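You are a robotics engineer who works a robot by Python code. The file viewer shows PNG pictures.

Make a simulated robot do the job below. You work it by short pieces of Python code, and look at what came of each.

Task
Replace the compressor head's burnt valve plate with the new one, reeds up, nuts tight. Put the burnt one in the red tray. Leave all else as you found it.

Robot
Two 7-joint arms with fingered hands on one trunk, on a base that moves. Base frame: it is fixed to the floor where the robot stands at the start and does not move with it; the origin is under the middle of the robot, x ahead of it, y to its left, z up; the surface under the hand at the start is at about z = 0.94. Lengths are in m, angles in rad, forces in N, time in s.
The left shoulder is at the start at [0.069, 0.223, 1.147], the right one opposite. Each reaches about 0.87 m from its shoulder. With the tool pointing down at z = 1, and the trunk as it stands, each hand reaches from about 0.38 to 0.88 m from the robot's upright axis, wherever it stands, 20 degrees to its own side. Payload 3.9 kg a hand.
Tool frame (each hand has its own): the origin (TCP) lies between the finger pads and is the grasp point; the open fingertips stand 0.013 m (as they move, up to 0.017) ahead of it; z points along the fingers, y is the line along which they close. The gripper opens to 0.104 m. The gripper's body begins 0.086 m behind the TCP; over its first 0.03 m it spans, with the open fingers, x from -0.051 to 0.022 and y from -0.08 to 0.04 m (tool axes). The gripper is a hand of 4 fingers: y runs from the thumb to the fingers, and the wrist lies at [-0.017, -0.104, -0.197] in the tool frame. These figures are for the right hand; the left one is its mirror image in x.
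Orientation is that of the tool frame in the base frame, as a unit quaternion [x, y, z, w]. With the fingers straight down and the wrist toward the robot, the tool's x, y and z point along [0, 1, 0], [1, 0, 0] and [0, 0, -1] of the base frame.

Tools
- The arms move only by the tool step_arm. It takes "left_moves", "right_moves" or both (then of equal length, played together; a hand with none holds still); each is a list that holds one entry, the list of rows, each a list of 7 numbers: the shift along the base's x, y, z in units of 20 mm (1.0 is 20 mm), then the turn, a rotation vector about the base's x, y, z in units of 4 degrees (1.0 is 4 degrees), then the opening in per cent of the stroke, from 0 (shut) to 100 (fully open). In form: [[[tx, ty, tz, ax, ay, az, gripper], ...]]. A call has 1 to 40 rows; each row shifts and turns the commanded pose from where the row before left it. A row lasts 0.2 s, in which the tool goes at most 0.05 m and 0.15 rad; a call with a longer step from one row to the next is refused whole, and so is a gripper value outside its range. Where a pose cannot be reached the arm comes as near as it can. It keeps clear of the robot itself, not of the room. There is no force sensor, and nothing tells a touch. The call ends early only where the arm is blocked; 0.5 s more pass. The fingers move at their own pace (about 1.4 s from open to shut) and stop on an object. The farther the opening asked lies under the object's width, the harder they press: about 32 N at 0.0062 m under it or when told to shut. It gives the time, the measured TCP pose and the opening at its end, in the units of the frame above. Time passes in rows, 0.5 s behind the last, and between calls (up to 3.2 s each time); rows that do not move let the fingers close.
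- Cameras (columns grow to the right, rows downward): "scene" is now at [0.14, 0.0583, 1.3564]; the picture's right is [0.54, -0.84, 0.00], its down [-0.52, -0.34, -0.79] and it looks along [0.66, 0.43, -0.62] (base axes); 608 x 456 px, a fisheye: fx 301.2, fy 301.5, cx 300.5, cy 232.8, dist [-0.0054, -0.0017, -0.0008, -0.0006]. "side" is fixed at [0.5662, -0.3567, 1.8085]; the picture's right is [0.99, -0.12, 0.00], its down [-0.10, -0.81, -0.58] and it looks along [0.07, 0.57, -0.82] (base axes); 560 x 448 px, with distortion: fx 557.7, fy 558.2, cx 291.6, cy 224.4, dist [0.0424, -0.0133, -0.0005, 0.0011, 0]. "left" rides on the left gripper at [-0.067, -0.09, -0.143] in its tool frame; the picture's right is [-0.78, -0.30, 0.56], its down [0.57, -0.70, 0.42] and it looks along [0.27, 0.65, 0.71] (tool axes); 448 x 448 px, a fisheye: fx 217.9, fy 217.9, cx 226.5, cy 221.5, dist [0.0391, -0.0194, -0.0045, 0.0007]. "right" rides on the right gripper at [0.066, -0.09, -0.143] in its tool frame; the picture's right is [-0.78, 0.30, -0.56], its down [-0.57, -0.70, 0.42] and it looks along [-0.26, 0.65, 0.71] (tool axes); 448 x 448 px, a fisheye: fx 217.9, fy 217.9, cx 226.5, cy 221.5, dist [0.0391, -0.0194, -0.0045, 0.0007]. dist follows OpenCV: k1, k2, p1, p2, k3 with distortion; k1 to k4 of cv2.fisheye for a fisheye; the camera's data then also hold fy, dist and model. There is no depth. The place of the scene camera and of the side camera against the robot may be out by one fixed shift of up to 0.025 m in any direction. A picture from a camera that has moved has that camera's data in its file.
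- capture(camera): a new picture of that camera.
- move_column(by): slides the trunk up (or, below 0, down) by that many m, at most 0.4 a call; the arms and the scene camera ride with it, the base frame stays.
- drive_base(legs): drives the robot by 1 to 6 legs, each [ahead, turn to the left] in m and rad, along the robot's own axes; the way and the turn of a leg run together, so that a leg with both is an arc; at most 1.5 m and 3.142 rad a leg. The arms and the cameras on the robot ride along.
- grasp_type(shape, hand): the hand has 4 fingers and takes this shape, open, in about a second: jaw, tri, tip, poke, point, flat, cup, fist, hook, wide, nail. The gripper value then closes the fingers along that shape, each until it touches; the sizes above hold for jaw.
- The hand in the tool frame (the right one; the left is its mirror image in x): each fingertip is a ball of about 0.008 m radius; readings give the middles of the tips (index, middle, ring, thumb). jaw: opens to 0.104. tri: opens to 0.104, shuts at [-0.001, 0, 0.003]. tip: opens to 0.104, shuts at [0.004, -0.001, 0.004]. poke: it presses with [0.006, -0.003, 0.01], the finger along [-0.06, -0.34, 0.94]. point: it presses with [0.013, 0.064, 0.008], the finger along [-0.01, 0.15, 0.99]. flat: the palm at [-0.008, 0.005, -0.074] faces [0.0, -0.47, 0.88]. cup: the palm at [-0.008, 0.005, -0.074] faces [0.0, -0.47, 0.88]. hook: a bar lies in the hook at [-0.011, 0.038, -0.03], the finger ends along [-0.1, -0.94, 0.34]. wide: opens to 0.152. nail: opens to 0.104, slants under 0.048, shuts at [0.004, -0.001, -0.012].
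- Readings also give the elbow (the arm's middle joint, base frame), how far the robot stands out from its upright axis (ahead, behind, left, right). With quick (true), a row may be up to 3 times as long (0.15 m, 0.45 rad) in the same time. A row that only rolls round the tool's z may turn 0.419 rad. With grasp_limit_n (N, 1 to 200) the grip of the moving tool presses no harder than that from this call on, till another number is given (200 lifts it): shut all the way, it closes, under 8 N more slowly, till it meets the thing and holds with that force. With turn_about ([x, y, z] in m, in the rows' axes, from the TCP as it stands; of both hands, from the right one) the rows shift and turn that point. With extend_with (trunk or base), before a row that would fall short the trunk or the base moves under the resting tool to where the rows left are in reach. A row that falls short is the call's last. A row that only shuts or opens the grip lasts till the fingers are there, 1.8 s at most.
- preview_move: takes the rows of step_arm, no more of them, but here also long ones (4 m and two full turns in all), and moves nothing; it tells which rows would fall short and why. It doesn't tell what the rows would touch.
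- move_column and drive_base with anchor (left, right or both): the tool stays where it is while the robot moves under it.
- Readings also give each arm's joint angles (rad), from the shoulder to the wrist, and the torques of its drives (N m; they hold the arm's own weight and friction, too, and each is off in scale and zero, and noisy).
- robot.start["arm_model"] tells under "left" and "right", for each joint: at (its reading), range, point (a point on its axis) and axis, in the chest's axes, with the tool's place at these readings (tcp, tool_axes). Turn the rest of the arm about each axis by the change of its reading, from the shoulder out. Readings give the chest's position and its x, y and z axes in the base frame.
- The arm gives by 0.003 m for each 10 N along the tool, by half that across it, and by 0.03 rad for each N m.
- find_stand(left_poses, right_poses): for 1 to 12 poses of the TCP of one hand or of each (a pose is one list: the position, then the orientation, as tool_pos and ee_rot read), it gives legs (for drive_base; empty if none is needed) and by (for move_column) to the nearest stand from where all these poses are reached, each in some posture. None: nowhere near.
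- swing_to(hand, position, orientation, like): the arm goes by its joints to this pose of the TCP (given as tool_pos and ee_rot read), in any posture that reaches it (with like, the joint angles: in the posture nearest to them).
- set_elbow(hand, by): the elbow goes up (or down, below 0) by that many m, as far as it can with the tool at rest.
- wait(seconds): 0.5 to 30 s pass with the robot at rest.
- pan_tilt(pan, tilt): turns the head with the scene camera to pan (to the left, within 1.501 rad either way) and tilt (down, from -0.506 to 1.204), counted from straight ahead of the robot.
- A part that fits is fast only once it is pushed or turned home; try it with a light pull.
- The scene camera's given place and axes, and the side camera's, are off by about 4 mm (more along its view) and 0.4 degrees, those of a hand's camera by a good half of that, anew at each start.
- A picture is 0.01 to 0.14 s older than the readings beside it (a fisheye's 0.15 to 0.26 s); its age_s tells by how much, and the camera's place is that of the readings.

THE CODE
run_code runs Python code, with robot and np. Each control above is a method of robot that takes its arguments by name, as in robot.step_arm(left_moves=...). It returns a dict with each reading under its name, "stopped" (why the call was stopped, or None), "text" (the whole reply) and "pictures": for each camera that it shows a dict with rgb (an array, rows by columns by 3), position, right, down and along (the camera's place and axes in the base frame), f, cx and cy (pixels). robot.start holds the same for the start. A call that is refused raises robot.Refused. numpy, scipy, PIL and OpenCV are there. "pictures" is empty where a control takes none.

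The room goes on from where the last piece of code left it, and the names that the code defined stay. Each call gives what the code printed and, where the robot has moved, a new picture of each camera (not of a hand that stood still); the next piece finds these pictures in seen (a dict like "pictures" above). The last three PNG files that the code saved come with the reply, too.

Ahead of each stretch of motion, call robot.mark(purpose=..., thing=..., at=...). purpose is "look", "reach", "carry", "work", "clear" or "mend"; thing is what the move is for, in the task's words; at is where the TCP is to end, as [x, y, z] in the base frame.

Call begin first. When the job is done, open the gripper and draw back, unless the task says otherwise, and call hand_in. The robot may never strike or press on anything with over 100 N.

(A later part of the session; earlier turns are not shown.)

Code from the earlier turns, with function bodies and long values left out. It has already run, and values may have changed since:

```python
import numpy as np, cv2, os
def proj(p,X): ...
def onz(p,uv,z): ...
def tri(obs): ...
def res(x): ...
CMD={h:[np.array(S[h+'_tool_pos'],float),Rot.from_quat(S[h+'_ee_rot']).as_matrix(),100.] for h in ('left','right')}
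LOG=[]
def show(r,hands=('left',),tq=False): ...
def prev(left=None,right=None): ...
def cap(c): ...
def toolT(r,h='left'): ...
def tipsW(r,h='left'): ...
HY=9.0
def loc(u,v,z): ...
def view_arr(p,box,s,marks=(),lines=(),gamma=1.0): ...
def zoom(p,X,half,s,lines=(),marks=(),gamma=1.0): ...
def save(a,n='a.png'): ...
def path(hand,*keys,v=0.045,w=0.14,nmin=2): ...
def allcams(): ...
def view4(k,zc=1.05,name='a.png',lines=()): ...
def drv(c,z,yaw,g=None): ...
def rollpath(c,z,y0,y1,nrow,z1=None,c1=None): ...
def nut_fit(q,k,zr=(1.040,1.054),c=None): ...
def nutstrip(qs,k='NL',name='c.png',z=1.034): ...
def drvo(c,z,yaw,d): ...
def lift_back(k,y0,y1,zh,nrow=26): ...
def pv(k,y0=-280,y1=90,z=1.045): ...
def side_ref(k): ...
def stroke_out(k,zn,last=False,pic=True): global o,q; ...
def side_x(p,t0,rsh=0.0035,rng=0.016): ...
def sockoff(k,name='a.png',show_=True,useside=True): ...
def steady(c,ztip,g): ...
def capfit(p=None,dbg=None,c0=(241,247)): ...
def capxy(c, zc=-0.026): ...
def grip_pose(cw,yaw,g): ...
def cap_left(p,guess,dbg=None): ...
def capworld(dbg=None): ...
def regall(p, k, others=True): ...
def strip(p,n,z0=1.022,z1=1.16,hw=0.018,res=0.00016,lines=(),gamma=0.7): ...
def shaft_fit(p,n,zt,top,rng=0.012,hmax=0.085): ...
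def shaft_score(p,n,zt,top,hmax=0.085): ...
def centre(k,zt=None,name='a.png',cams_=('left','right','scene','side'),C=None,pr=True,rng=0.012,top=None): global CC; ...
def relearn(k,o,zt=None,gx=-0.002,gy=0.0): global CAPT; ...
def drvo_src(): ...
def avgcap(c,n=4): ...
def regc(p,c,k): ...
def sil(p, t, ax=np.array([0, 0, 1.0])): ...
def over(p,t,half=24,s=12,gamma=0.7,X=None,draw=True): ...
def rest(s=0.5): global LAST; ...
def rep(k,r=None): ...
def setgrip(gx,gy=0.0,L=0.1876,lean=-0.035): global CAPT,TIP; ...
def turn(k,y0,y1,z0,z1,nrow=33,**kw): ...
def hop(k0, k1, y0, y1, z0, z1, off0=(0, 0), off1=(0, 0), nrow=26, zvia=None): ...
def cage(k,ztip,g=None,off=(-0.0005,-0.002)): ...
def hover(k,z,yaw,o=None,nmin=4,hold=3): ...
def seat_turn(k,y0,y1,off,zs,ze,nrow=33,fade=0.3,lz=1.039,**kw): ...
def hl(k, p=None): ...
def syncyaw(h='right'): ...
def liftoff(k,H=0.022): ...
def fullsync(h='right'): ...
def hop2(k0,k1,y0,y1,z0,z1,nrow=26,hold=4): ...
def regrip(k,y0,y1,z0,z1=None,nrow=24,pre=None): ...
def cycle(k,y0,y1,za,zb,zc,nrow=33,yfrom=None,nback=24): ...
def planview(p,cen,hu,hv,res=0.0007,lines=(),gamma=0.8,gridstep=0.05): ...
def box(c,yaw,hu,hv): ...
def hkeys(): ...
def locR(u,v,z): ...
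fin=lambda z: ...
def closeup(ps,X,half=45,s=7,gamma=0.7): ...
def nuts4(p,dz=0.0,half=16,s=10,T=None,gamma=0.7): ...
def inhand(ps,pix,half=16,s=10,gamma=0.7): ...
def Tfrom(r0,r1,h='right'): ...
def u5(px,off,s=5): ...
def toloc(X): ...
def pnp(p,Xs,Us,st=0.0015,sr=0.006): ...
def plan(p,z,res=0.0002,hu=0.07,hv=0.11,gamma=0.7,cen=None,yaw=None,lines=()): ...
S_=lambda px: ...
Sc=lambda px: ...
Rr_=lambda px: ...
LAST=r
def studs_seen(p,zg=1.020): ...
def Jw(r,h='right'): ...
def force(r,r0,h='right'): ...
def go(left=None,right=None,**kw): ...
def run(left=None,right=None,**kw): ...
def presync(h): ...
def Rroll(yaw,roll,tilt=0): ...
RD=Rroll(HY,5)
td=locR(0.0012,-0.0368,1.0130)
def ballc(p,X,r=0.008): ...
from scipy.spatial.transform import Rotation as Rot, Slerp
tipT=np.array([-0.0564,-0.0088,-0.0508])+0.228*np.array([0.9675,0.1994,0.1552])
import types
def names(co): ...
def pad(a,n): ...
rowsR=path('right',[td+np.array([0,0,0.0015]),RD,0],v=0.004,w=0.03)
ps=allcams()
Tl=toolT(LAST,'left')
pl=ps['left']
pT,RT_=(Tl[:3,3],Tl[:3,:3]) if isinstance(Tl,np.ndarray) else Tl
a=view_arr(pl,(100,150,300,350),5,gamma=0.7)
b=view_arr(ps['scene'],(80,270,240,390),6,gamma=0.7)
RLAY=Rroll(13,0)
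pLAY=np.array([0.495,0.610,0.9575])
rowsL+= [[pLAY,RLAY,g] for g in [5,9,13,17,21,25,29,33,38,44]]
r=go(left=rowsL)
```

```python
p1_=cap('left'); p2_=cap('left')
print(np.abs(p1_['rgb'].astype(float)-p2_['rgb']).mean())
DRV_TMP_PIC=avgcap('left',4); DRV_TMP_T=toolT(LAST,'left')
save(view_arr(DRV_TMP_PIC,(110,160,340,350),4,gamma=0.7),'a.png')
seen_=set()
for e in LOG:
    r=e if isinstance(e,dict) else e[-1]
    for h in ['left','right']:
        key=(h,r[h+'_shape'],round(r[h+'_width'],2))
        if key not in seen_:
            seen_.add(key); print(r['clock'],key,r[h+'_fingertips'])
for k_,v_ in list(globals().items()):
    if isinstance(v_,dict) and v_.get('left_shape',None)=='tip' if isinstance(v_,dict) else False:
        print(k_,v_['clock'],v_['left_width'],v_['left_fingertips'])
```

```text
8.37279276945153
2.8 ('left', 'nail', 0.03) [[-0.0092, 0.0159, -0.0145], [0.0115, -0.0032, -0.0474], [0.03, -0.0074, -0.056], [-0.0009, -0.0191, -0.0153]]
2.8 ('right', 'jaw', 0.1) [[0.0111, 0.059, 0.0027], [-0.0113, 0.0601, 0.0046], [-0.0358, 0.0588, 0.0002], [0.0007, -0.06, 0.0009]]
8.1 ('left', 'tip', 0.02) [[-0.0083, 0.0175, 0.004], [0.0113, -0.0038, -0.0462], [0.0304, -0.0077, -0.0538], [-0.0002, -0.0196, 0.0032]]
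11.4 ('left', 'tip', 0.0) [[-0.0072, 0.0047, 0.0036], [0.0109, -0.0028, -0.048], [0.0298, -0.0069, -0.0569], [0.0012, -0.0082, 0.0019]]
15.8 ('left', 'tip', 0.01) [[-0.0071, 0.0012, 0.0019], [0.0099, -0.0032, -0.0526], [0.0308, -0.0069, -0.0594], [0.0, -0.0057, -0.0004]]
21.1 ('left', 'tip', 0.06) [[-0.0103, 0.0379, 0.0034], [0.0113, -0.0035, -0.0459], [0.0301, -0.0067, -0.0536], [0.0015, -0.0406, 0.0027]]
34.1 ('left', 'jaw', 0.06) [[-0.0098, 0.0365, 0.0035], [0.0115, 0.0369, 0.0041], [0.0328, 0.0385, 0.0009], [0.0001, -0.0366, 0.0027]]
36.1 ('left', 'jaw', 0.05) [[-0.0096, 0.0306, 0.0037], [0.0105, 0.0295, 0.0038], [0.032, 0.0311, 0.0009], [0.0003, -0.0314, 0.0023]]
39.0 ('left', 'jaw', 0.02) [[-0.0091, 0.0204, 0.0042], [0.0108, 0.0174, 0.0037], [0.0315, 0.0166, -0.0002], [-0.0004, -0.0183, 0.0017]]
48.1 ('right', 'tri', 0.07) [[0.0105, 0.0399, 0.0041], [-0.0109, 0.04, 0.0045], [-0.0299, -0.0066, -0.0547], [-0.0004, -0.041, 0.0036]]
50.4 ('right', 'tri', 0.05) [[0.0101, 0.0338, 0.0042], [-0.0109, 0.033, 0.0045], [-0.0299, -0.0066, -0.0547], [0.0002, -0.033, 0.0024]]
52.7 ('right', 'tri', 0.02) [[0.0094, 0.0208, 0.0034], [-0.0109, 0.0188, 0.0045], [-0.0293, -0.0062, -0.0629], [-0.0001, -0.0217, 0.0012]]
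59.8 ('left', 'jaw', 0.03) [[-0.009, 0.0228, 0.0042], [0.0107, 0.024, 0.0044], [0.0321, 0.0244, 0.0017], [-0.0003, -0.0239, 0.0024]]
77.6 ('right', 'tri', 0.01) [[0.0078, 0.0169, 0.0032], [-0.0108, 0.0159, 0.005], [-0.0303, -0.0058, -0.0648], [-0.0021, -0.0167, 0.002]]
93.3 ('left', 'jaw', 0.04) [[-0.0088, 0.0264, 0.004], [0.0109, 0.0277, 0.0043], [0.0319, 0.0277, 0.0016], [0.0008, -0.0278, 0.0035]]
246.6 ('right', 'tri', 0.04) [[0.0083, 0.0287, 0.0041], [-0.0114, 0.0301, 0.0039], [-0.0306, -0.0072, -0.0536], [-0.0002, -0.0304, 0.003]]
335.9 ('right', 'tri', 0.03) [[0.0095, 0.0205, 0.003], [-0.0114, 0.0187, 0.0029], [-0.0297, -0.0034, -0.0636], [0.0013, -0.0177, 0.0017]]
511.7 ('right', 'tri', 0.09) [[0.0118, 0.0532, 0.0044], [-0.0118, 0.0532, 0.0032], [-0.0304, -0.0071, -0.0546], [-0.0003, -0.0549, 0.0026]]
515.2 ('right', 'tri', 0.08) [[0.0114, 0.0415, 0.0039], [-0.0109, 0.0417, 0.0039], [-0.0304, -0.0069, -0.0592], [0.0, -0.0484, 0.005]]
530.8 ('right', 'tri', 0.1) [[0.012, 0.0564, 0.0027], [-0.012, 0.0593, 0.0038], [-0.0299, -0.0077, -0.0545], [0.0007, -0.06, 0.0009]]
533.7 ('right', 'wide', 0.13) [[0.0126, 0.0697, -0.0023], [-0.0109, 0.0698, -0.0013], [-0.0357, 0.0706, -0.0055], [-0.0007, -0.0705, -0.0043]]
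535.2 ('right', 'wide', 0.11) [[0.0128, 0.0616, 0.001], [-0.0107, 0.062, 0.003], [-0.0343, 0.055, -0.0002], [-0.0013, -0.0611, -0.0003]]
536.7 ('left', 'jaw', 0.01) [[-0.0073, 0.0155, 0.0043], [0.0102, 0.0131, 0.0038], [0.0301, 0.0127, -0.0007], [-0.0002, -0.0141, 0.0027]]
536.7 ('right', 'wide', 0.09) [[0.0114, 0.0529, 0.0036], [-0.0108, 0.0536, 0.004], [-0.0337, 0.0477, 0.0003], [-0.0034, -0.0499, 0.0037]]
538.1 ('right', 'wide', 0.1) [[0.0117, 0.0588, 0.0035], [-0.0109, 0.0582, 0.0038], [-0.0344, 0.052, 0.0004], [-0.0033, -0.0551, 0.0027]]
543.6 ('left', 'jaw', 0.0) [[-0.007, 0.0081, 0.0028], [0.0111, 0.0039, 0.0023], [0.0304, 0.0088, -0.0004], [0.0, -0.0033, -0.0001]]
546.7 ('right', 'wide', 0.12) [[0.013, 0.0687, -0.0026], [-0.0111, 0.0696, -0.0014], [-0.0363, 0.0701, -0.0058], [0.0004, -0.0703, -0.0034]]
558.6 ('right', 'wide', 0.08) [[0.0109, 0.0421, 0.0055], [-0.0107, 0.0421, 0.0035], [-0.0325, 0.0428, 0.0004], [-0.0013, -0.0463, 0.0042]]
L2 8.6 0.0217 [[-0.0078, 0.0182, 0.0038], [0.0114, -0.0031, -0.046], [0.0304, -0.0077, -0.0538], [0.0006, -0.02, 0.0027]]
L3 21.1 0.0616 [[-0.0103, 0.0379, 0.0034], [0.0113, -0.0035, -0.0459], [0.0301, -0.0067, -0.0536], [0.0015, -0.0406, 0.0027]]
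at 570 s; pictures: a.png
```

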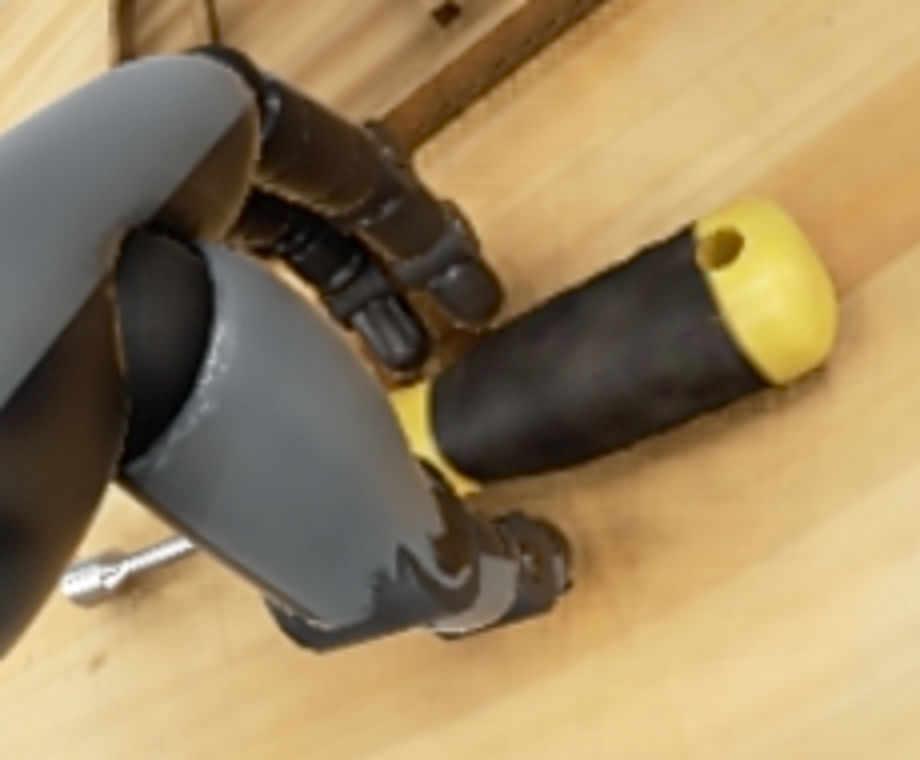

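```python
eo=[e if isinstance(e,dict) else e[-1] for e in LOG]
r561=[e for e in eo if abs(e['clock']-561.1)<0.05][0]
def movecam(p,Tnow,Tnew):
    q_=dict(p); (pa,Ra),(pb,Rb)=Tnow,Tnew
    M=Rb@Ra.T
    q_['position']=pb+M@(np.array(p['position'])-pa)
    for k_ in ['right','down','along']: q_[k_]=M@np.array(p[k_])
    return q_
print(ps['left'].keys())
pl_now=allcams()['left']
pl_old=movecam(pl_now,toolT(LAST,'left'),toolT(r561,'left'))
cpx=proj(pl_old,locR(0,-0.02,1.03)); print(cpx)
def ray(p,uv):
    o_=np.array(p['position'],float)
    X=onz(p,uv,o_[2]-0.1); d=X-o_; 
    uv2=proj(p,o_+d)
    if np.linalg.norm(np.array(uv2)-uv)>1: d=-d
    return o_,d/np.linalg.norm(d)
ev=np.array([-np.sin(np.radians(HY)),np.cos(np.radians(HY)),0]); eu=np.array([np.cos(np.radians(HY)),np.sin(np.radians(HY)),0])
def onv(p,uv,v):
    o_,d=ray(p,uv); t=((locR(0,v,0)-o_)@ev)/(d@ev); return o_+t*d
pr,Rr=toolT(r561,'right')
for nm,pts_,vv in [('thumb in',[(470,560),(500,530),(530,495),(560,468),(605,440),(625,370)],-0.040),('thumb out',[(415,600),(450,620),(540,560),(600,500),(660,465)],-0.040),('index in',[(365,310),(410,305),(470,268),(570,262)],-0.030),('index out',[(270,300),(340,265),(430,200),(570,195)],-0.030)]:
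    for uvz in pts_:
        uv=np.array([int(cpx[0])-60+uvz[0]/7,int(cpx[1])-60+uvz[1]/7])
        X=onv(pl_old,uv,vv); print(nm,np.round(Rr.T@(X-pr)*1000,1), np.round(toloc(X),4))
```

```text
dict_keys(['position', 'right', 'down', 'along', 'f', 'cx', 'cy', 'fy', 'dist', 'model', 'age_s', 'rgb'])
[311.129  309.7547]
Traceback (most recent call last):
  File "code166", line 15, in ray
    X=onz(p,uv,o_[2]-0.1); d=X-o_;
  File "code3", line 33, in onz
    d=ray(p,uv); o=np.array(p['position']); return o+d*((z-o[2])/d[...,2])[...,None]
  File "code166", line 15, in ray
    X=onz(p,uv,o_[2]-0.1); d=X-o_;
  File "code3", line 33, in onz
    d=ray(p,uv); o=np.array(p['position']); return o+d*((z-o[2])/d[...,2])[...,None]
RecursionError: maximum recursion depth exceeded
at 570 s; pictures: none, as the robot has not moved
```

```python
import cv2
def ray(p,uv):
    uv=np.asarray(uv,float); shp=uv.shape[:-1]
    K=np.array([[p['f'],0,p['cx']],[0,p.get('fy',p['f']),p['cy']],[0,0,1.]])
    q_=uv.reshape(-1,2); dist=np.array(p['dist'],float)
    if 'fish' in str(p.get('model','')):
        xd=(q_[:,0]-K[0,2])/K[0,0]; yd=(q_[:,1]-K[1,2])/K[1,1]
        td_=np.hypot(xd,yd); th=td_.copy()
        for _ in range(30):
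            t2=th*th
            fv=th*(1+dist[0]*t2+dist[1]*t2**2+dist[2]*t2**3+dist[3]*t2**4)-td_
            dv=1+3*dist[0]*t2+5*dist[1]*t2**2+7*dist[2]*t2**3+9*dist[3]*t2**4
            th=th-fv/np.maximum(dv,0.2)
        s_=np.sin(th)/np.maximum(td_,1e-12)
        dc=np.stack([xd*s_,yd*s_,np.cos(th)],1)
    else:
        un=cv2.undistortPointsIter(q_.reshape(-1,1,2),K,dist,None,None,(3,40,1e-10)).reshape(-1,2)
        dc=np.c_[un,np.ones(len(un))]
    M=np.array([p['right'],p['down'],p['along']],float)
    d=dc@np.linalg.inv(M).T
    d/=np.linalg.norm(d,axis=1,keepdims=True)
    return d.reshape(shp+(3,))
ps=allcams()
for k_ in ps:
    for X in [locR(0,0,1.02),np.array([0.6,0.5,0.95])]:
        uv=proj(ps[k_],X); print(k_,ps[k_]['model'],np.round((onz(ps[k_],uv,X[2])-X)*1000,3))
print([ (k_,v_) for k_,v_ in [('onz',names(onz.__code__)),('tri',names(tri.__code__)),('proj',names(proj.__code__))]])
_SAVE={k_:v_ for k_,v_ in globals().items() if isinstance(v_,types.FunctionType)}
print(sorted(_SAVE))
```

```text
left fisheye [-0.017  0.031  0.   ]
left fisheye [-0.005  0.002  0.   ]
right fisheye [-0.001 -0.001  0.   ]
right fisheye [-0.005 -0.011  0.   ]
scene fisheye [0. 0. 0.]
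scene fisheye [0. 0. 0.]
side radial [-0.  0.  0.]
side radial [-0.  0.  0.]
[('onz', {'array', 'np', 'ray'}), ('tri', {'ray', 'outer', 'eye', 'solve', 'proj', 'zeros', 'linalg', 'round', 'np'}), ('proj', {'ndim', 'maximum', 'hypot', 'reshape', 'array', 'projectPoints', 'Rof', 'zeros', 'Kof', 'stack', 'np', 'arctan2', 'cv2', 'T', 'float'})]
['Jw', 'Kof', 'Rdown', 'Rof', 'Rr_', 'Rroll', 'Rside', 'Rtilt', 'Rz', 'S_', 'Sc', 'T', 'Tfrom', 'U', '_run', 'a_lf', 'a_sc', 'a_sd', 'a_sd2', 'adj', 'allcams', 'avgcap', 'b_rt', 'b_sc', 'ballc', 'blob', 'box', 'c_rt', 'c_sc', 'c_sd', 'cage', 'cap', 'cap_left', 'capfit', 'capworld', 'capxy', 'centre', 'circ', 'closeup', 'colimg', 'crop', 'cycle', 'drv', 'drvo', 'drvo_src', 'drvpt', 'f', 'fin', 'fitpts', 'fix', 'fixscene', 'fk', 'force', 'fullsync', 'gaussian_filter', 'go', 'grid', 'grip_pose', 'hkeys', 'hl', 'holedir', 'hop', 'hop2', 'hover', 'ik', 'ikW', 'inhand', 'learn', 'least_squares', 'leftsock', 'lf', 'lift_back', 'liftoff', 'loc', 'locR', 'map_coordinates', 'margin', 'minimize', 'mount', 'movecam', 'names', 'nut_fit', 'nutlines', 'nuts4', 'nutstrip', 'onv', 'onz', 'over', 'pad', 'path', 'pinch', 'plan', 'planview', 'pnp', 'presync', 'prev', 'proj', 'pv', 'ray', 'raycyl', 'rect', 'refcam', 'refcams', 'refleft', 'regall', 'regc', 'regrip', 'rel', 'relearn', 'rep', 'res', 'rest', 'rodr', 'rollW', 'rollpath', 'rollrange', 'rollrange2', 'rows_from', 'run', 'runlong', 'samp', 'save', 'sd2', 'seat_turn', 'seg', 'setaxis', 'setgrip', 'shaft_fit', 'shaft_score', 'shiftcam', 'show', 'side_ref', 'side_x', 'sil', 'sock_edges', 'sock_fit', 'sock_refine', 'sock_score', 'socklines', 'sockoff', 'sockview', 'spline', 'stand_T', 'steady', 'strip', 'stroke_out', 'studs_seen', 'sync', 'syncyaw', 'tile', 'tipW', 'tipsW', 'toloc', 'toolT', 'tri', 'turn',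 'u5', 'un', 'view', 'view4', 'view_arr', 'washer_fit', 'washer_shift', 'yawof', 'yellow', 'ymask', 'zoom', 'zpx']
at 570 s; pictures: none, as the robot has not moved
```

```python
def onv(p,uv,v):
    o_=np.array(p['position'],float); d=ray(p,uv); t=((locR(0,v,0)-o_)@ev)/(d@ev); return o_+t*d
pr,Rr=toolT(r561,'right')
for nm,pts_,vv in [('thumb in',[(470,560),(500,530),(530,495),(560,468),(605,440),(625,370)],-0.040),('thumb out',[(415,600),(450,620),(540,560),(600,500),(660,465)],-0.040),('index in',[(365,310),(410,305),(470,268),(570,262)],-0.030),('index out',[(270,300),(340,265),(430,200),(570,195)],-0.030)]:
    for uvz in pts_:
        uv=np.array([int(cpx[0])-60+uvz[0]/7,int(cpx[1])-60+uvz[1]/7])
        X=onv(pl_old,uv,vv); print(nm,np.round(Rr.T@(X-pr)*1000,1), np.round(toloc(X),4))
```

```text
thumb in [ -4.1 -44.5   6.8] [-0.0444 -0.04    1.0174]
thumb in [ -2.1 -40.8  -6.3] [-0.0406 -0.04    1.0307]
thumb in [  0.1 -35.8 -20. ] [-0.0356 -0.04    1.0445]
thumb in [  2.  -33.2 -32.4] [-0.033 -0.04   1.057]
thumb in [  4.6 -33.1 -48.9] [-0.0329 -0.04    1.0737]
thumb in [  7.1 -17.6 -64.9] [-0.0174 -0.04    1.0899]
thumb out [ -7.6 -47.5  28.9] [-0.0474 -0.04    0.995 ]
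thumb out [ -6.5 -58.8  21.5] [-0.0587 -0.04    1.0025]
thumb out [ -1.  -55.6 -13.2] [-0.0555 -0.04    1.0376]
thumb out [  2.9 -48.6 -38.6] [-0.0484 -0.04    1.0633]
thumb out [  6.2 -49.  -59.8] [-0.0488 -0.04    1.0848]
index in [ 7.6 43.1 -2.9] [ 0.0433 -0.03    1.0287]
index in [  9.7  36.4 -16.7] [ 0.0365 -0.03    1.0426]
index in [ 13.3  35.7 -39.4] [ 0.0359 -0.03    1.0656]
index in [ 17.6  19.4 -67.3] [ 0.0196 -0.03    1.0939]
index out [ 3.4 63.5 24.2] [ 0.0637 -0.03    1.0013]
index out [ 7.6 60.5 -2.7] [ 0.0606 -0.03    1.0285]
index out [ 13.3  61.7 -39.3] [ 0.0619 -0.03    1.0655]
index out [ 19.3  37.  -78. ] [ 0.0372 -0.03    1.1047]
at 570 s; pictures: none, as the robot has not moved
```

```python
THL=np.array([0.001,-0.050,0.003]); IXL=np.array([-0.011,0.050,0.004])
def leftgrip(pc,Rp,vL,dz,roll=-30,skew=0.0):
    """pc,Rp: plate frame (cols u,v,n). returns TCP pose with the two ball centres at v=vL, height dz"""
    e=(IXL-THL)/np.linalg.norm(IXL-THL)
    zt=np.array([0,0,1.]); zt=zt-e*(zt@e); zt/=np.linalg.norm(zt); xt=np.cross(e,zt)
    A=np.c_[xt,e,zt]
    Rw=Rp@Rroll(skew,roll)
    R=Rw@A.T
    mid=(THL+IXL)/2
    return pc+Rp@np.array([0,vL,dz])-R@mid, R
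RPL=Rot.from_euler('z',HY,degrees=True).as_matrix()
pc=loc(0,0,1.0115)
pR_,RR_=toolT(LAST,'right')
camR=pR_+RR_@np.array([0.066,-0.09,-0.143])
for roll,skew in [(-25,0),(-28,0),(-30,0),(-30,-4),(-33,-4)]:
    pG,RG=leftgrip(pc,RPL,0.060,0.001,roll,skew)
    camL=pG+RG@np.array([-0.067,-0.09,-0.143])
    print(roll,skew,np.round(pG,4),np.round(RPL.T@(camL-camR),3),np.round(np.linalg.norm(camL-camR),3))
    pre=pG-RG[:,2]*0.05
    rows=path('left',[pLAY+np.array([0,0,0.05]),RLAY,44],[pre+np.array([0,0.03,0.02]),RG,100],[pre,RG,100],[pG,RG,100],v=0.04,w=0.14)
    print(prev(left=rows))
```

```text
-25 0 [0.5316 0.4076 1.0136] [0.006 0.045 0.012] 0.047
every row is in reach
left fingertips at the last pose, as now bent (base frame): [[0.563, 0.404, 1.012], [0.558, 0.423, 1.003], [0.551, 0.442, 0.998], [0.501, 0.398, 1.011]]
-28 0 [0.5315 0.4076 1.0133] [0.006 0.053 0.012] 0.055
every row is in reach
left fingertips at the last pose, as now bent (base frame): [[0.563, 0.404, 1.012], [0.558, 0.422, 1.003], [0.552, 0.441, 0.996], [0.501, 0.398, 1.011]]
-30 0 [0.5315 0.4076 1.013 ] [0.006 0.059 0.012] 0.061
every row is in reach
left fingertips at the last pose, as now bent (base frame): [[0.562, 0.404, 1.012], [0.558, 0.422, 1.002], [0.551, 0.441, 0.995], [0.501, 0.398, 1.011]]
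-30 -4 [0.532  0.4077 1.013 ] [0.007 0.065 0.012] 0.066
every row is in reach
left fingertips at the last pose, as now bent (base frame): [[0.563, 0.402, 1.012], [0.56, 0.42, 1.002], [0.554, 0.439, 0.995], [0.501, 0.4, 1.011]]
-33 -4 [0.532  0.4077 1.0127] [0.007 0.073 0.011] 0.075
every row is in reach
left fingertips at the last pose, as now bent (base frame): [[0.563, 0.402, 1.013], [0.56, 0.419, 1.001], [0.554, 0.438, 0.993], [0.501, 0.4, 1.011]]
at 570 s; pictures: scene, side
```

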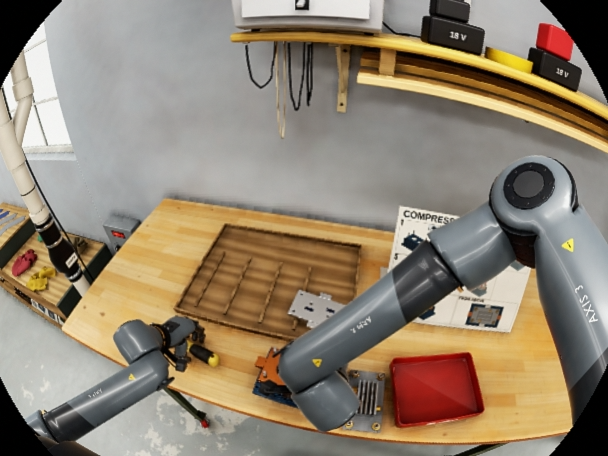

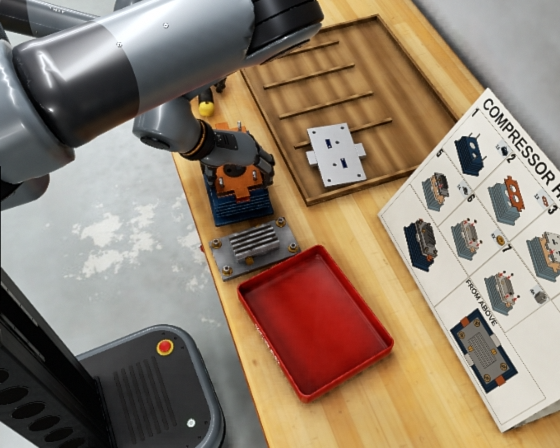

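```python
for roll in [-5,-12,-18]:
    pG,RG=leftgrip(pc,RPL,0.060,0.001,roll,0)
    pre=pG-RG[:,2]*0.05
    rows=path('left',[pLAY+np.array([0,0,0.05]),RLAY,44],[pre+np.array([0,0.03,0.02]),RG,100],[pre,RG,100],[pG,RG,100],v=0.04,w=0.14)
    print(roll,prev(left=rows).split('\n')[0] if isinstance(prev(left=rows),str) else '')
pG,RG=leftgrip(pc,RPL,0.060,0.001,-28,-2)
pre=pG-RG[:,2]*0.05
rowsA=path('left',[pLAY+np.array([0,0,0.05]),RLAY,44],[pre+np.array([0,0.03,0.02]),RG,100],[pre,RG,100],[pG,RG,100],v=0.05,w=0.14)
def Rzd(d): return Rot.from_euler('z',d,degrees=True).as_matrix()
def both(frames,gl=0,gr=0,ref=None):
    """frames: list of (plate centre in left-arm frame, plate R); ref=(pc,Rp,pL,RL,pR,RR)"""
    pc0,Rp0,pL0,RL0,pR0,RR0=ref
    Ls=[];Rs=[]
    for pcf,Rpf in frames:
        M=Rpf@Rp0.T
        Ls.append([pcf+M@(pL0-pc0),M@RL0,gl]); Rs.append([pcf+M@(pR0-pc0),M@RR0,gr])
    return Ls,Rs
ref=(pc,RPL,pG,RG,CMD['right'][0],CMD['right'][1])
fr=[(pc+np.array([0,0,0.05]),RPL),(np.array([0.60,0.19,1.07]),Rzd(17)),(np.array([0.651,0.032,1.02]),Rzd(24)),(np.array([0.651,0.032,0.953]),Rzd(24)),(np.array([0.70,0.2,1.05]),Rzd(15)),(np.array([0.749,0.3836,1.0]),Rzd(6)),(np.array([0.749,0.3836,0.956]),Rzd(6))]
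Ls,Rs=both(fr,ref=ref)
print(len(rowsA))
print(prev(left=rowsA+Ls,right=[CMD['right']]*len(rowsA)+Rs))
```

```text
-5 left hand would fall short: row 10, 11, 12, 13 (row 10: the arm would meet the other arm; short by 0.009 m and 0.0 rad; another posture of the arm reaches the last pose; with extend_with the robot looks for a place from which the rows are in reach)
-12 every row is in reach
-18 every row is in reach
10
every row is in reach
left fingertips at the last pose, as now bent (base frame): [[0.772, 0.443, 0.957], [0.769, 0.461, 0.947], [0.764, 0.481, 0.941], [0.71, 0.442, 0.956]]
right fingertips at the last pose, as now bent (base frame): [[0.795, 0.359, 0.956], [0.797, 0.337, 0.954], [0.8, 0.315, 0.955], [0.709, 0.339, 0.955]]
at 570 s; pictures: scene, side
```

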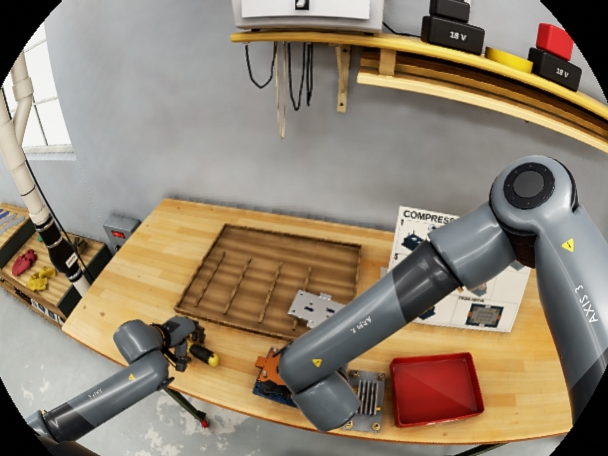

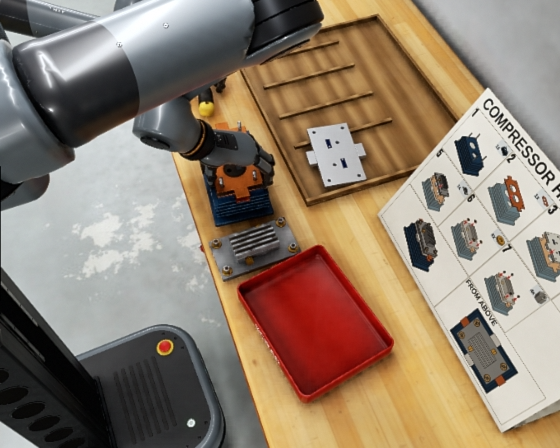

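```python
robot.mark(purpose='clear',thing='nut driver',at=[0.50,0.59,1.03])
mid1=np.array([0.503,0.575,1.04])
Rm=Slerp([0,1],Rot.from_matrix([RLAY,RG]))(0.3).as_matrix()
r=go(left=path('left',[pLAY+np.array([0,0,0.035]),RLAY,50],[mid1,Rm,70],v=0.04,w=0.14))
show(r,('left',))
robot.mark(purpose='reach',thing='burnt valve plate',at=[float(x_) for x_ in pG])
r=robot.grasp_type(shape='tip',hand='left'); LAST=r; LOG.append(r)
print(r['left_width'],r['left_fingertips'])
CMD['left'][2]=100
pre=pG-RG[:,2]*0.055
r=go(left=path('left',[pre+np.array([0,0.035,0.008]),RG,100],[pre,RG,100],v=0.035,w=0.14))
show(r,('left','right')); print(r['left_fingertips'])
```

```text
left pos [0.5023 0.5731 1.0391] err mm [-0.7 -1.9 -0.9] yaw 13.2 rot err [ 0.12  0.03 -0.02] w 0.0726 t 571.5 stop None
0.0956 [[-0.0118, 0.0578, 0.0025], [0.0113, -0.0022, -0.0401], [0.0299, -0.006, -0.0522], [0.0001, -0.0595, 0.001]]
left pos [0.5281 0.4304 1.0607] err mm [ 0.  -2.8 -1.1] yaw 13.1 rot err [ 0.11 -0.18 -0.2 ] w 0.1029 t 574.2 stop None
right pos [0.5504 0.3015 1.015 ] err mm [-0.3 -1.9  0.5] yaw 9.2 rot err [ 0.22 -0.22  0.25] w 0.0788 t 574.2 stop None
[[-0.0118, 0.0578, 0.0025], [0.0107, -0.0045, -0.0459], [0.0304, -0.0066, -0.0538], [-0.0001, -0.0604, 0.0009]]
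at 574 s; pictures: scene, left, side
```

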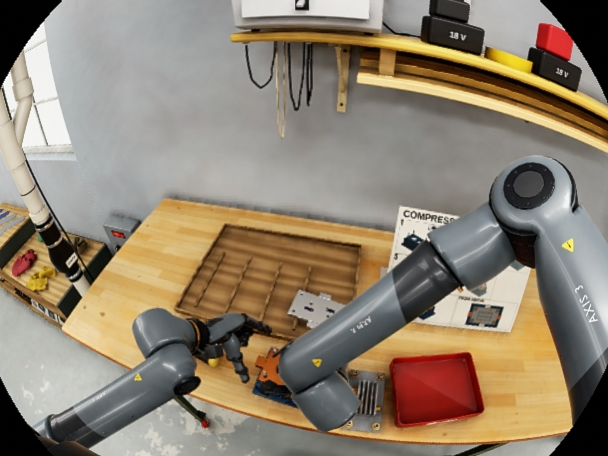

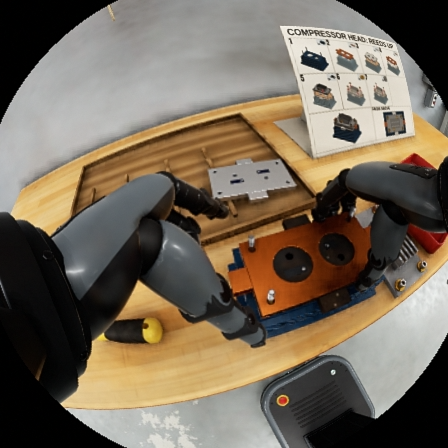

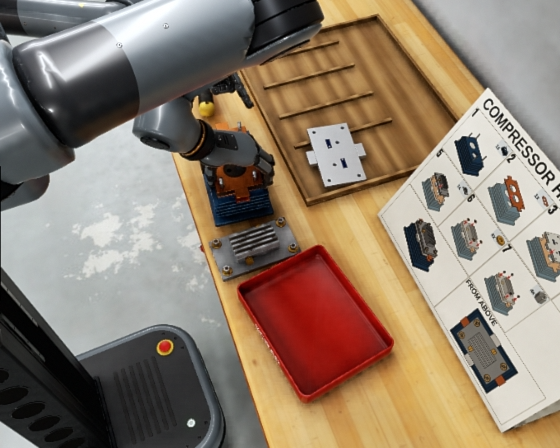

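```python
ps={k:avgcap(k,4) for k in ['left','right','scene','side']}
pL_,RL_=toolT(LAST,'left')
tw=tipsW(LAST,'left')
a=zoom(ps['right'],pL_+np.array([0,0,-0.01]),110,4,gamma=0.6,marks=list(tw))
b=zoom(ps['left'],loc(0,0.03,1.02),100,4,gamma=0.7,marks=[loc(-0.05,0.06,1.0125),loc(0.05,0.06,1.0125),loc(-0.042,0.074,1.019),loc(0.042,0.074,1.019),loc(-0.03,0.0622,1.0445),loc(0.03,0.0622,1.0445)])
c=zoom(ps['scene'],pL_,60,7,gamma=0.6,marks=list(tw))
save(a,'a.png'); save(b,'b.png'); save(c,'c.png')
```

```text
at 574 s; pictures: a.png, b.png, c.png
```

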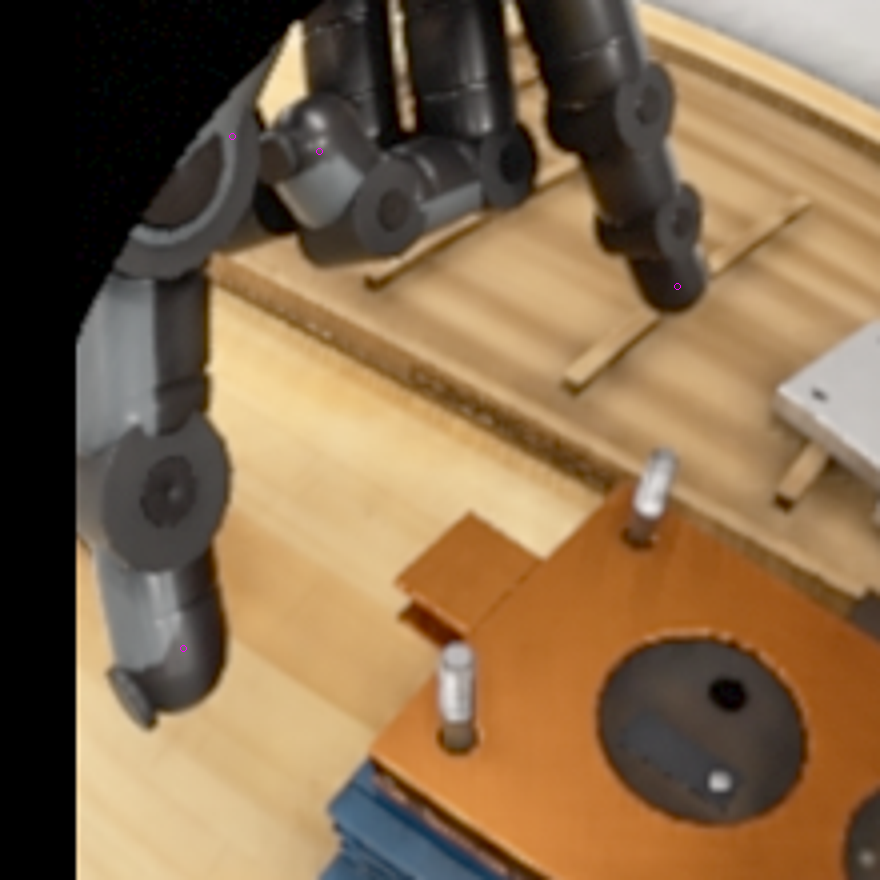

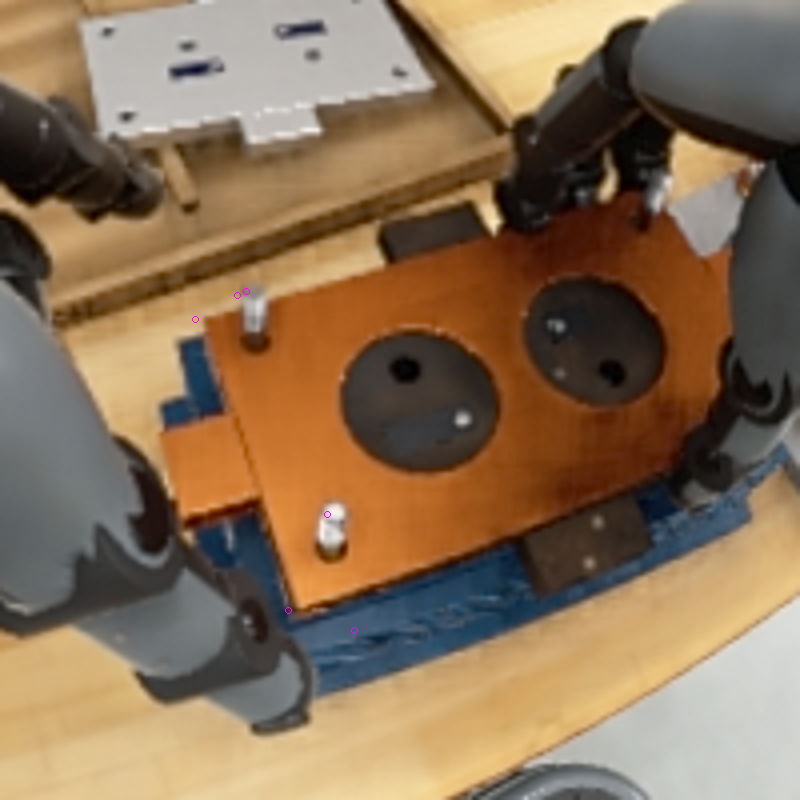

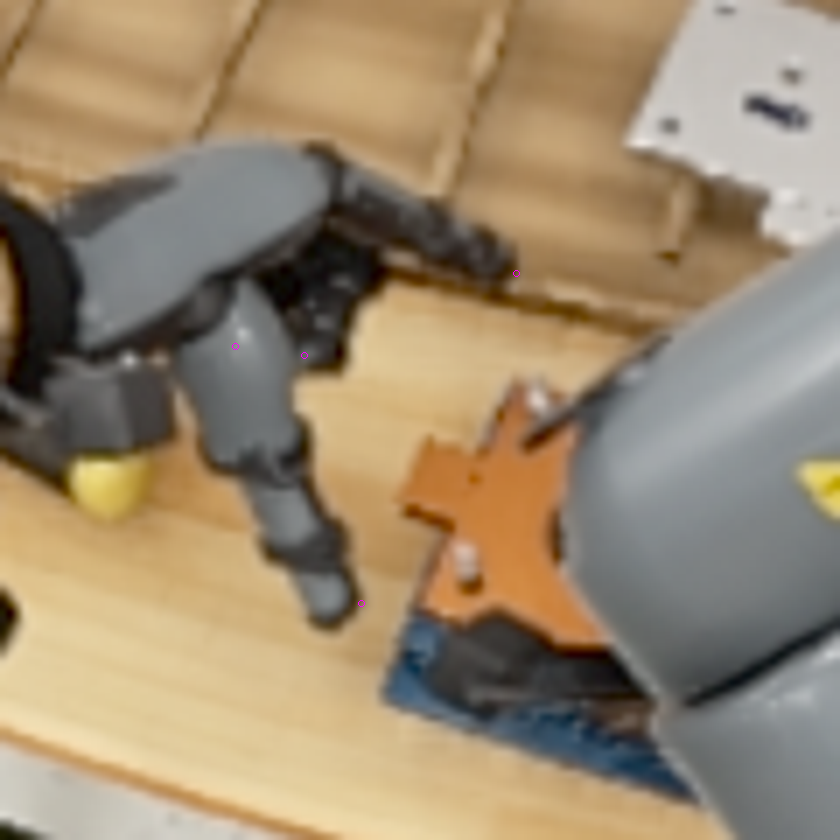

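```python
pG2=pG+np.array([0,0.0005,0.0005])
r=go(left=path('left',[pG2,RG,100],v=0.018,w=0.1))
show(r,('left','right')); print(np.round([toloc(x_) for x_ in tipsW(r,'left')],4))
ps={k:avgcap(k,3) for k in ['left','right','scene','side']}
tw=tipsW(LAST,'left')
a=zoom(ps['right'],loc(0,0.06,1.02),100,4,gamma=0.6,marks=list(tw))
b=zoom(ps['left'],loc(0,0.03,1.02),110,4,gamma=0.7,marks=list(tw))
c=zoom(ps['scene'],loc(-0.04,0.05,1.08),60,7,gamma=0.6)
save(a,'a.png'); save(b,'b.png'); save(c,'c.png')
```

```text
left pos [0.5314 0.4067 1.0121] err mm [-0.4 -1.5 -1.7] yaw 13.0 rot err [ 0.13 -0.2  -0.29] w 0.1029 t 575.5 stop None
right pos [0.5502 0.3015 1.0151] err mm [-0.5 -1.9  0.6] yaw 9.1 rot err [ 0.31 -0.29  0.08] w 0.0793 t 575.5 stop None
[[ 0.0569  0.0608  1.0129]
 [-0.0068  0.0989  1.0479]
 [-0.0105  0.1198  1.0458]
 [-0.0619  0.0635  1.014 ]]
at 575 s; pictures: scene, left, side, a.png, b.png, c.png
```

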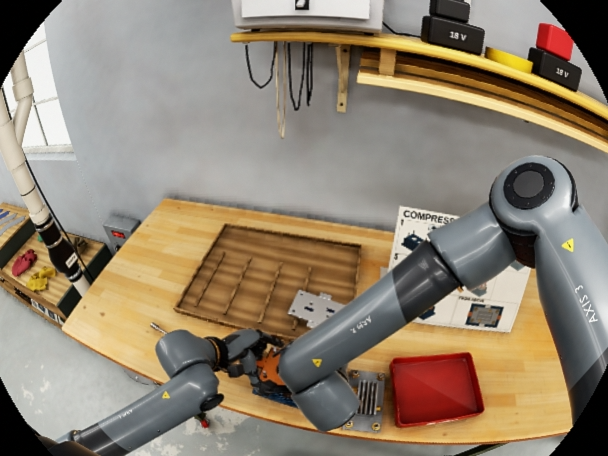

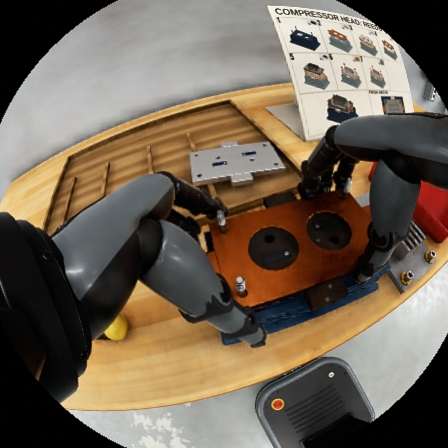

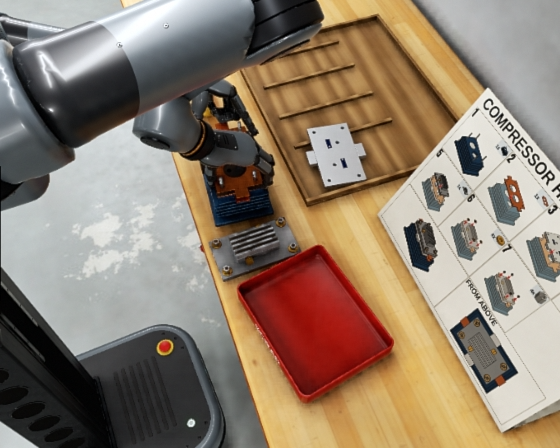

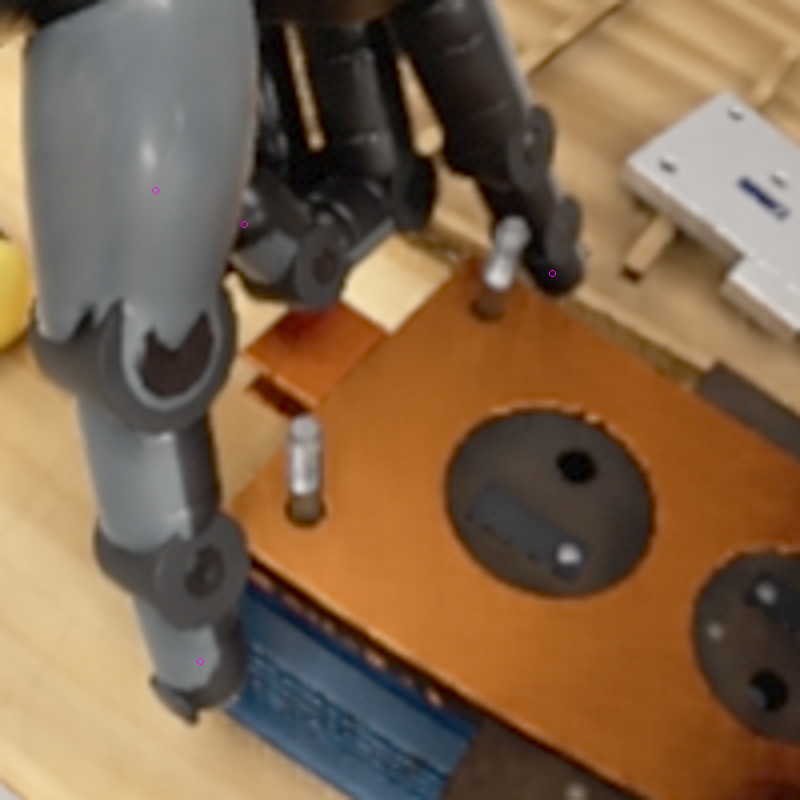

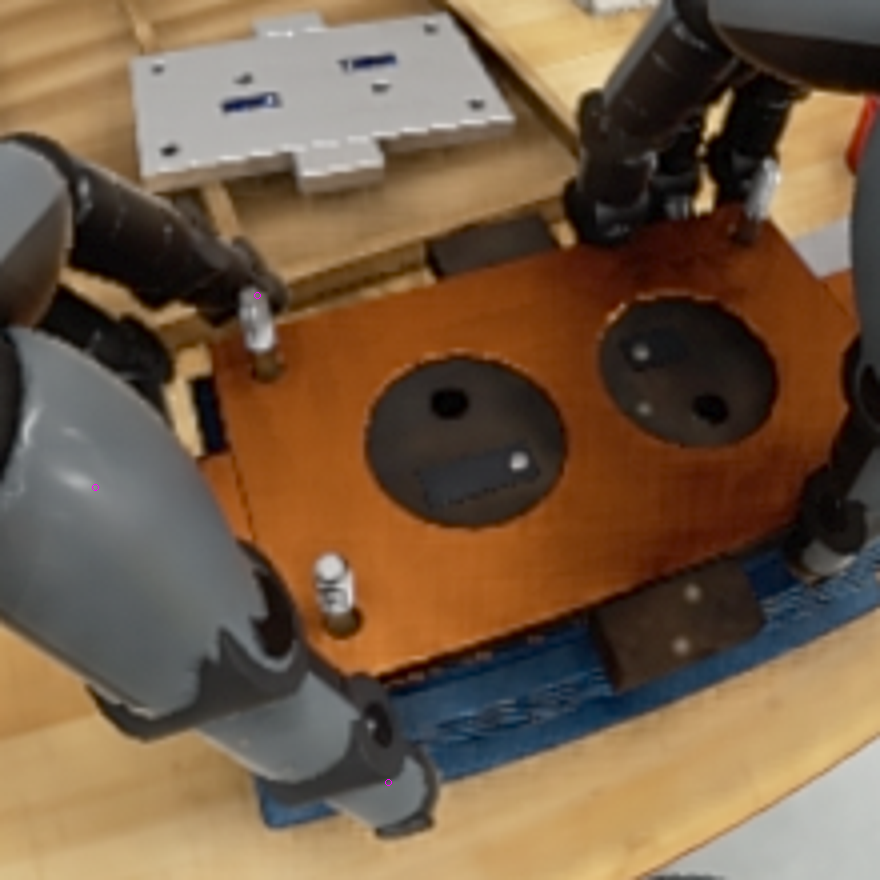

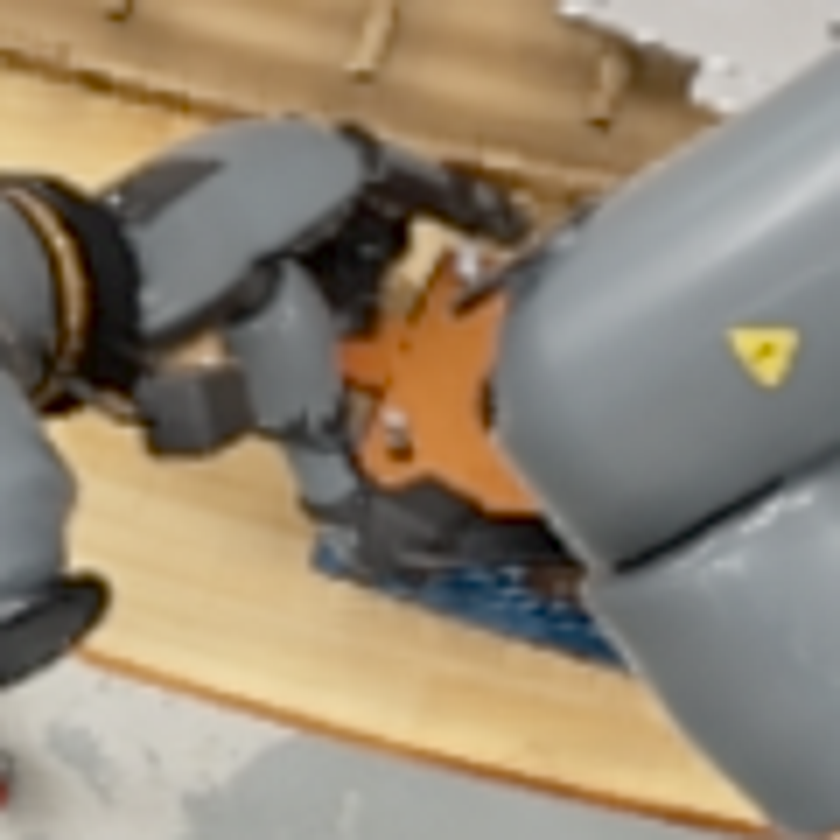

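```python
pG3=pG2+0.0018*eu-0.004*ev
r=go(left=[[pG3,RG,95],[pG3,RG,0],[pG3,RG,0]],grasp_limit_n=30)
show(r,('left','right'),tq=True); print(np.round([toloc(x_) for x_ in tipsW(r,'left')],4)); print(r['left_fingertips'])
LC0=r
ps={k:avgcap(k,3) for k in ['left','right','scene','side']}
PC0=ps
tw=tipsW(LAST,'left')
a=zoom(ps['right'],loc(0,0.06,1.02),100,4,gamma=0.6,marks=list(tw))
b=zoom(ps['left'],loc(0,0.03,1.02),110,4,gamma=0.7,marks=list(tw))
save(a,'a.png'); save(b,'b.png')
```

```text
left pos [0.5335 0.4029 1.0134] err mm [-0.7 -1.6 -0.4] yaw 13.5 rot err [0.06 0.25 0.19] w 0.0812 t 577.6 stop None
   q [-0.288, 0.684, -0.546, 2.241, 0.351, -0.853, 0.824] tq [2.88, 4.71, 4.3, 8.74, -1.11, 0.83, -0.39] tips [[-0.0116, 0.0447, 0.0045], [0.0109, -0.0026, -0.0526], [0.0302, -0.0066, -0.0612], [0.0018, -0.0473, 0.0029]]
right pos [0.5503 0.3013 1.0148] err mm [-0.4 -2.1  0.3] yaw 9.2 rot err [ 0.22 -0.22  0.25] w 0.0781 t 577.6 stop None
   q [1.745, 0.332, -2.066, 1.948, -2.363, 1.161, -0.62] tq [13.34, 4.38, 4.96, -0.41, 0.46, 0.16, 0.06] tips [[0.011, 0.0415, 0.0044], [-0.0109, 0.0421, 0.004], [-0.0331, 0.0414, 0.0006], [0.0005, -0.0455, 0.0041]]
[[ 0.0453  0.0554  1.0125]
 [-0.0034  0.0982  1.0549]
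 [-0.0091  0.1189  1.0538]
 [-0.0475  0.0607  1.0124]]
[[-0.0116, 0.0447, 0.0045], [0.0109, -0.0026, -0.0526], [0.0302, -0.0066, -0.0612], [0.0018, -0.0473, 0.0029]]
at 578 s; pictures: scene, left, side, a.png, b.png
```

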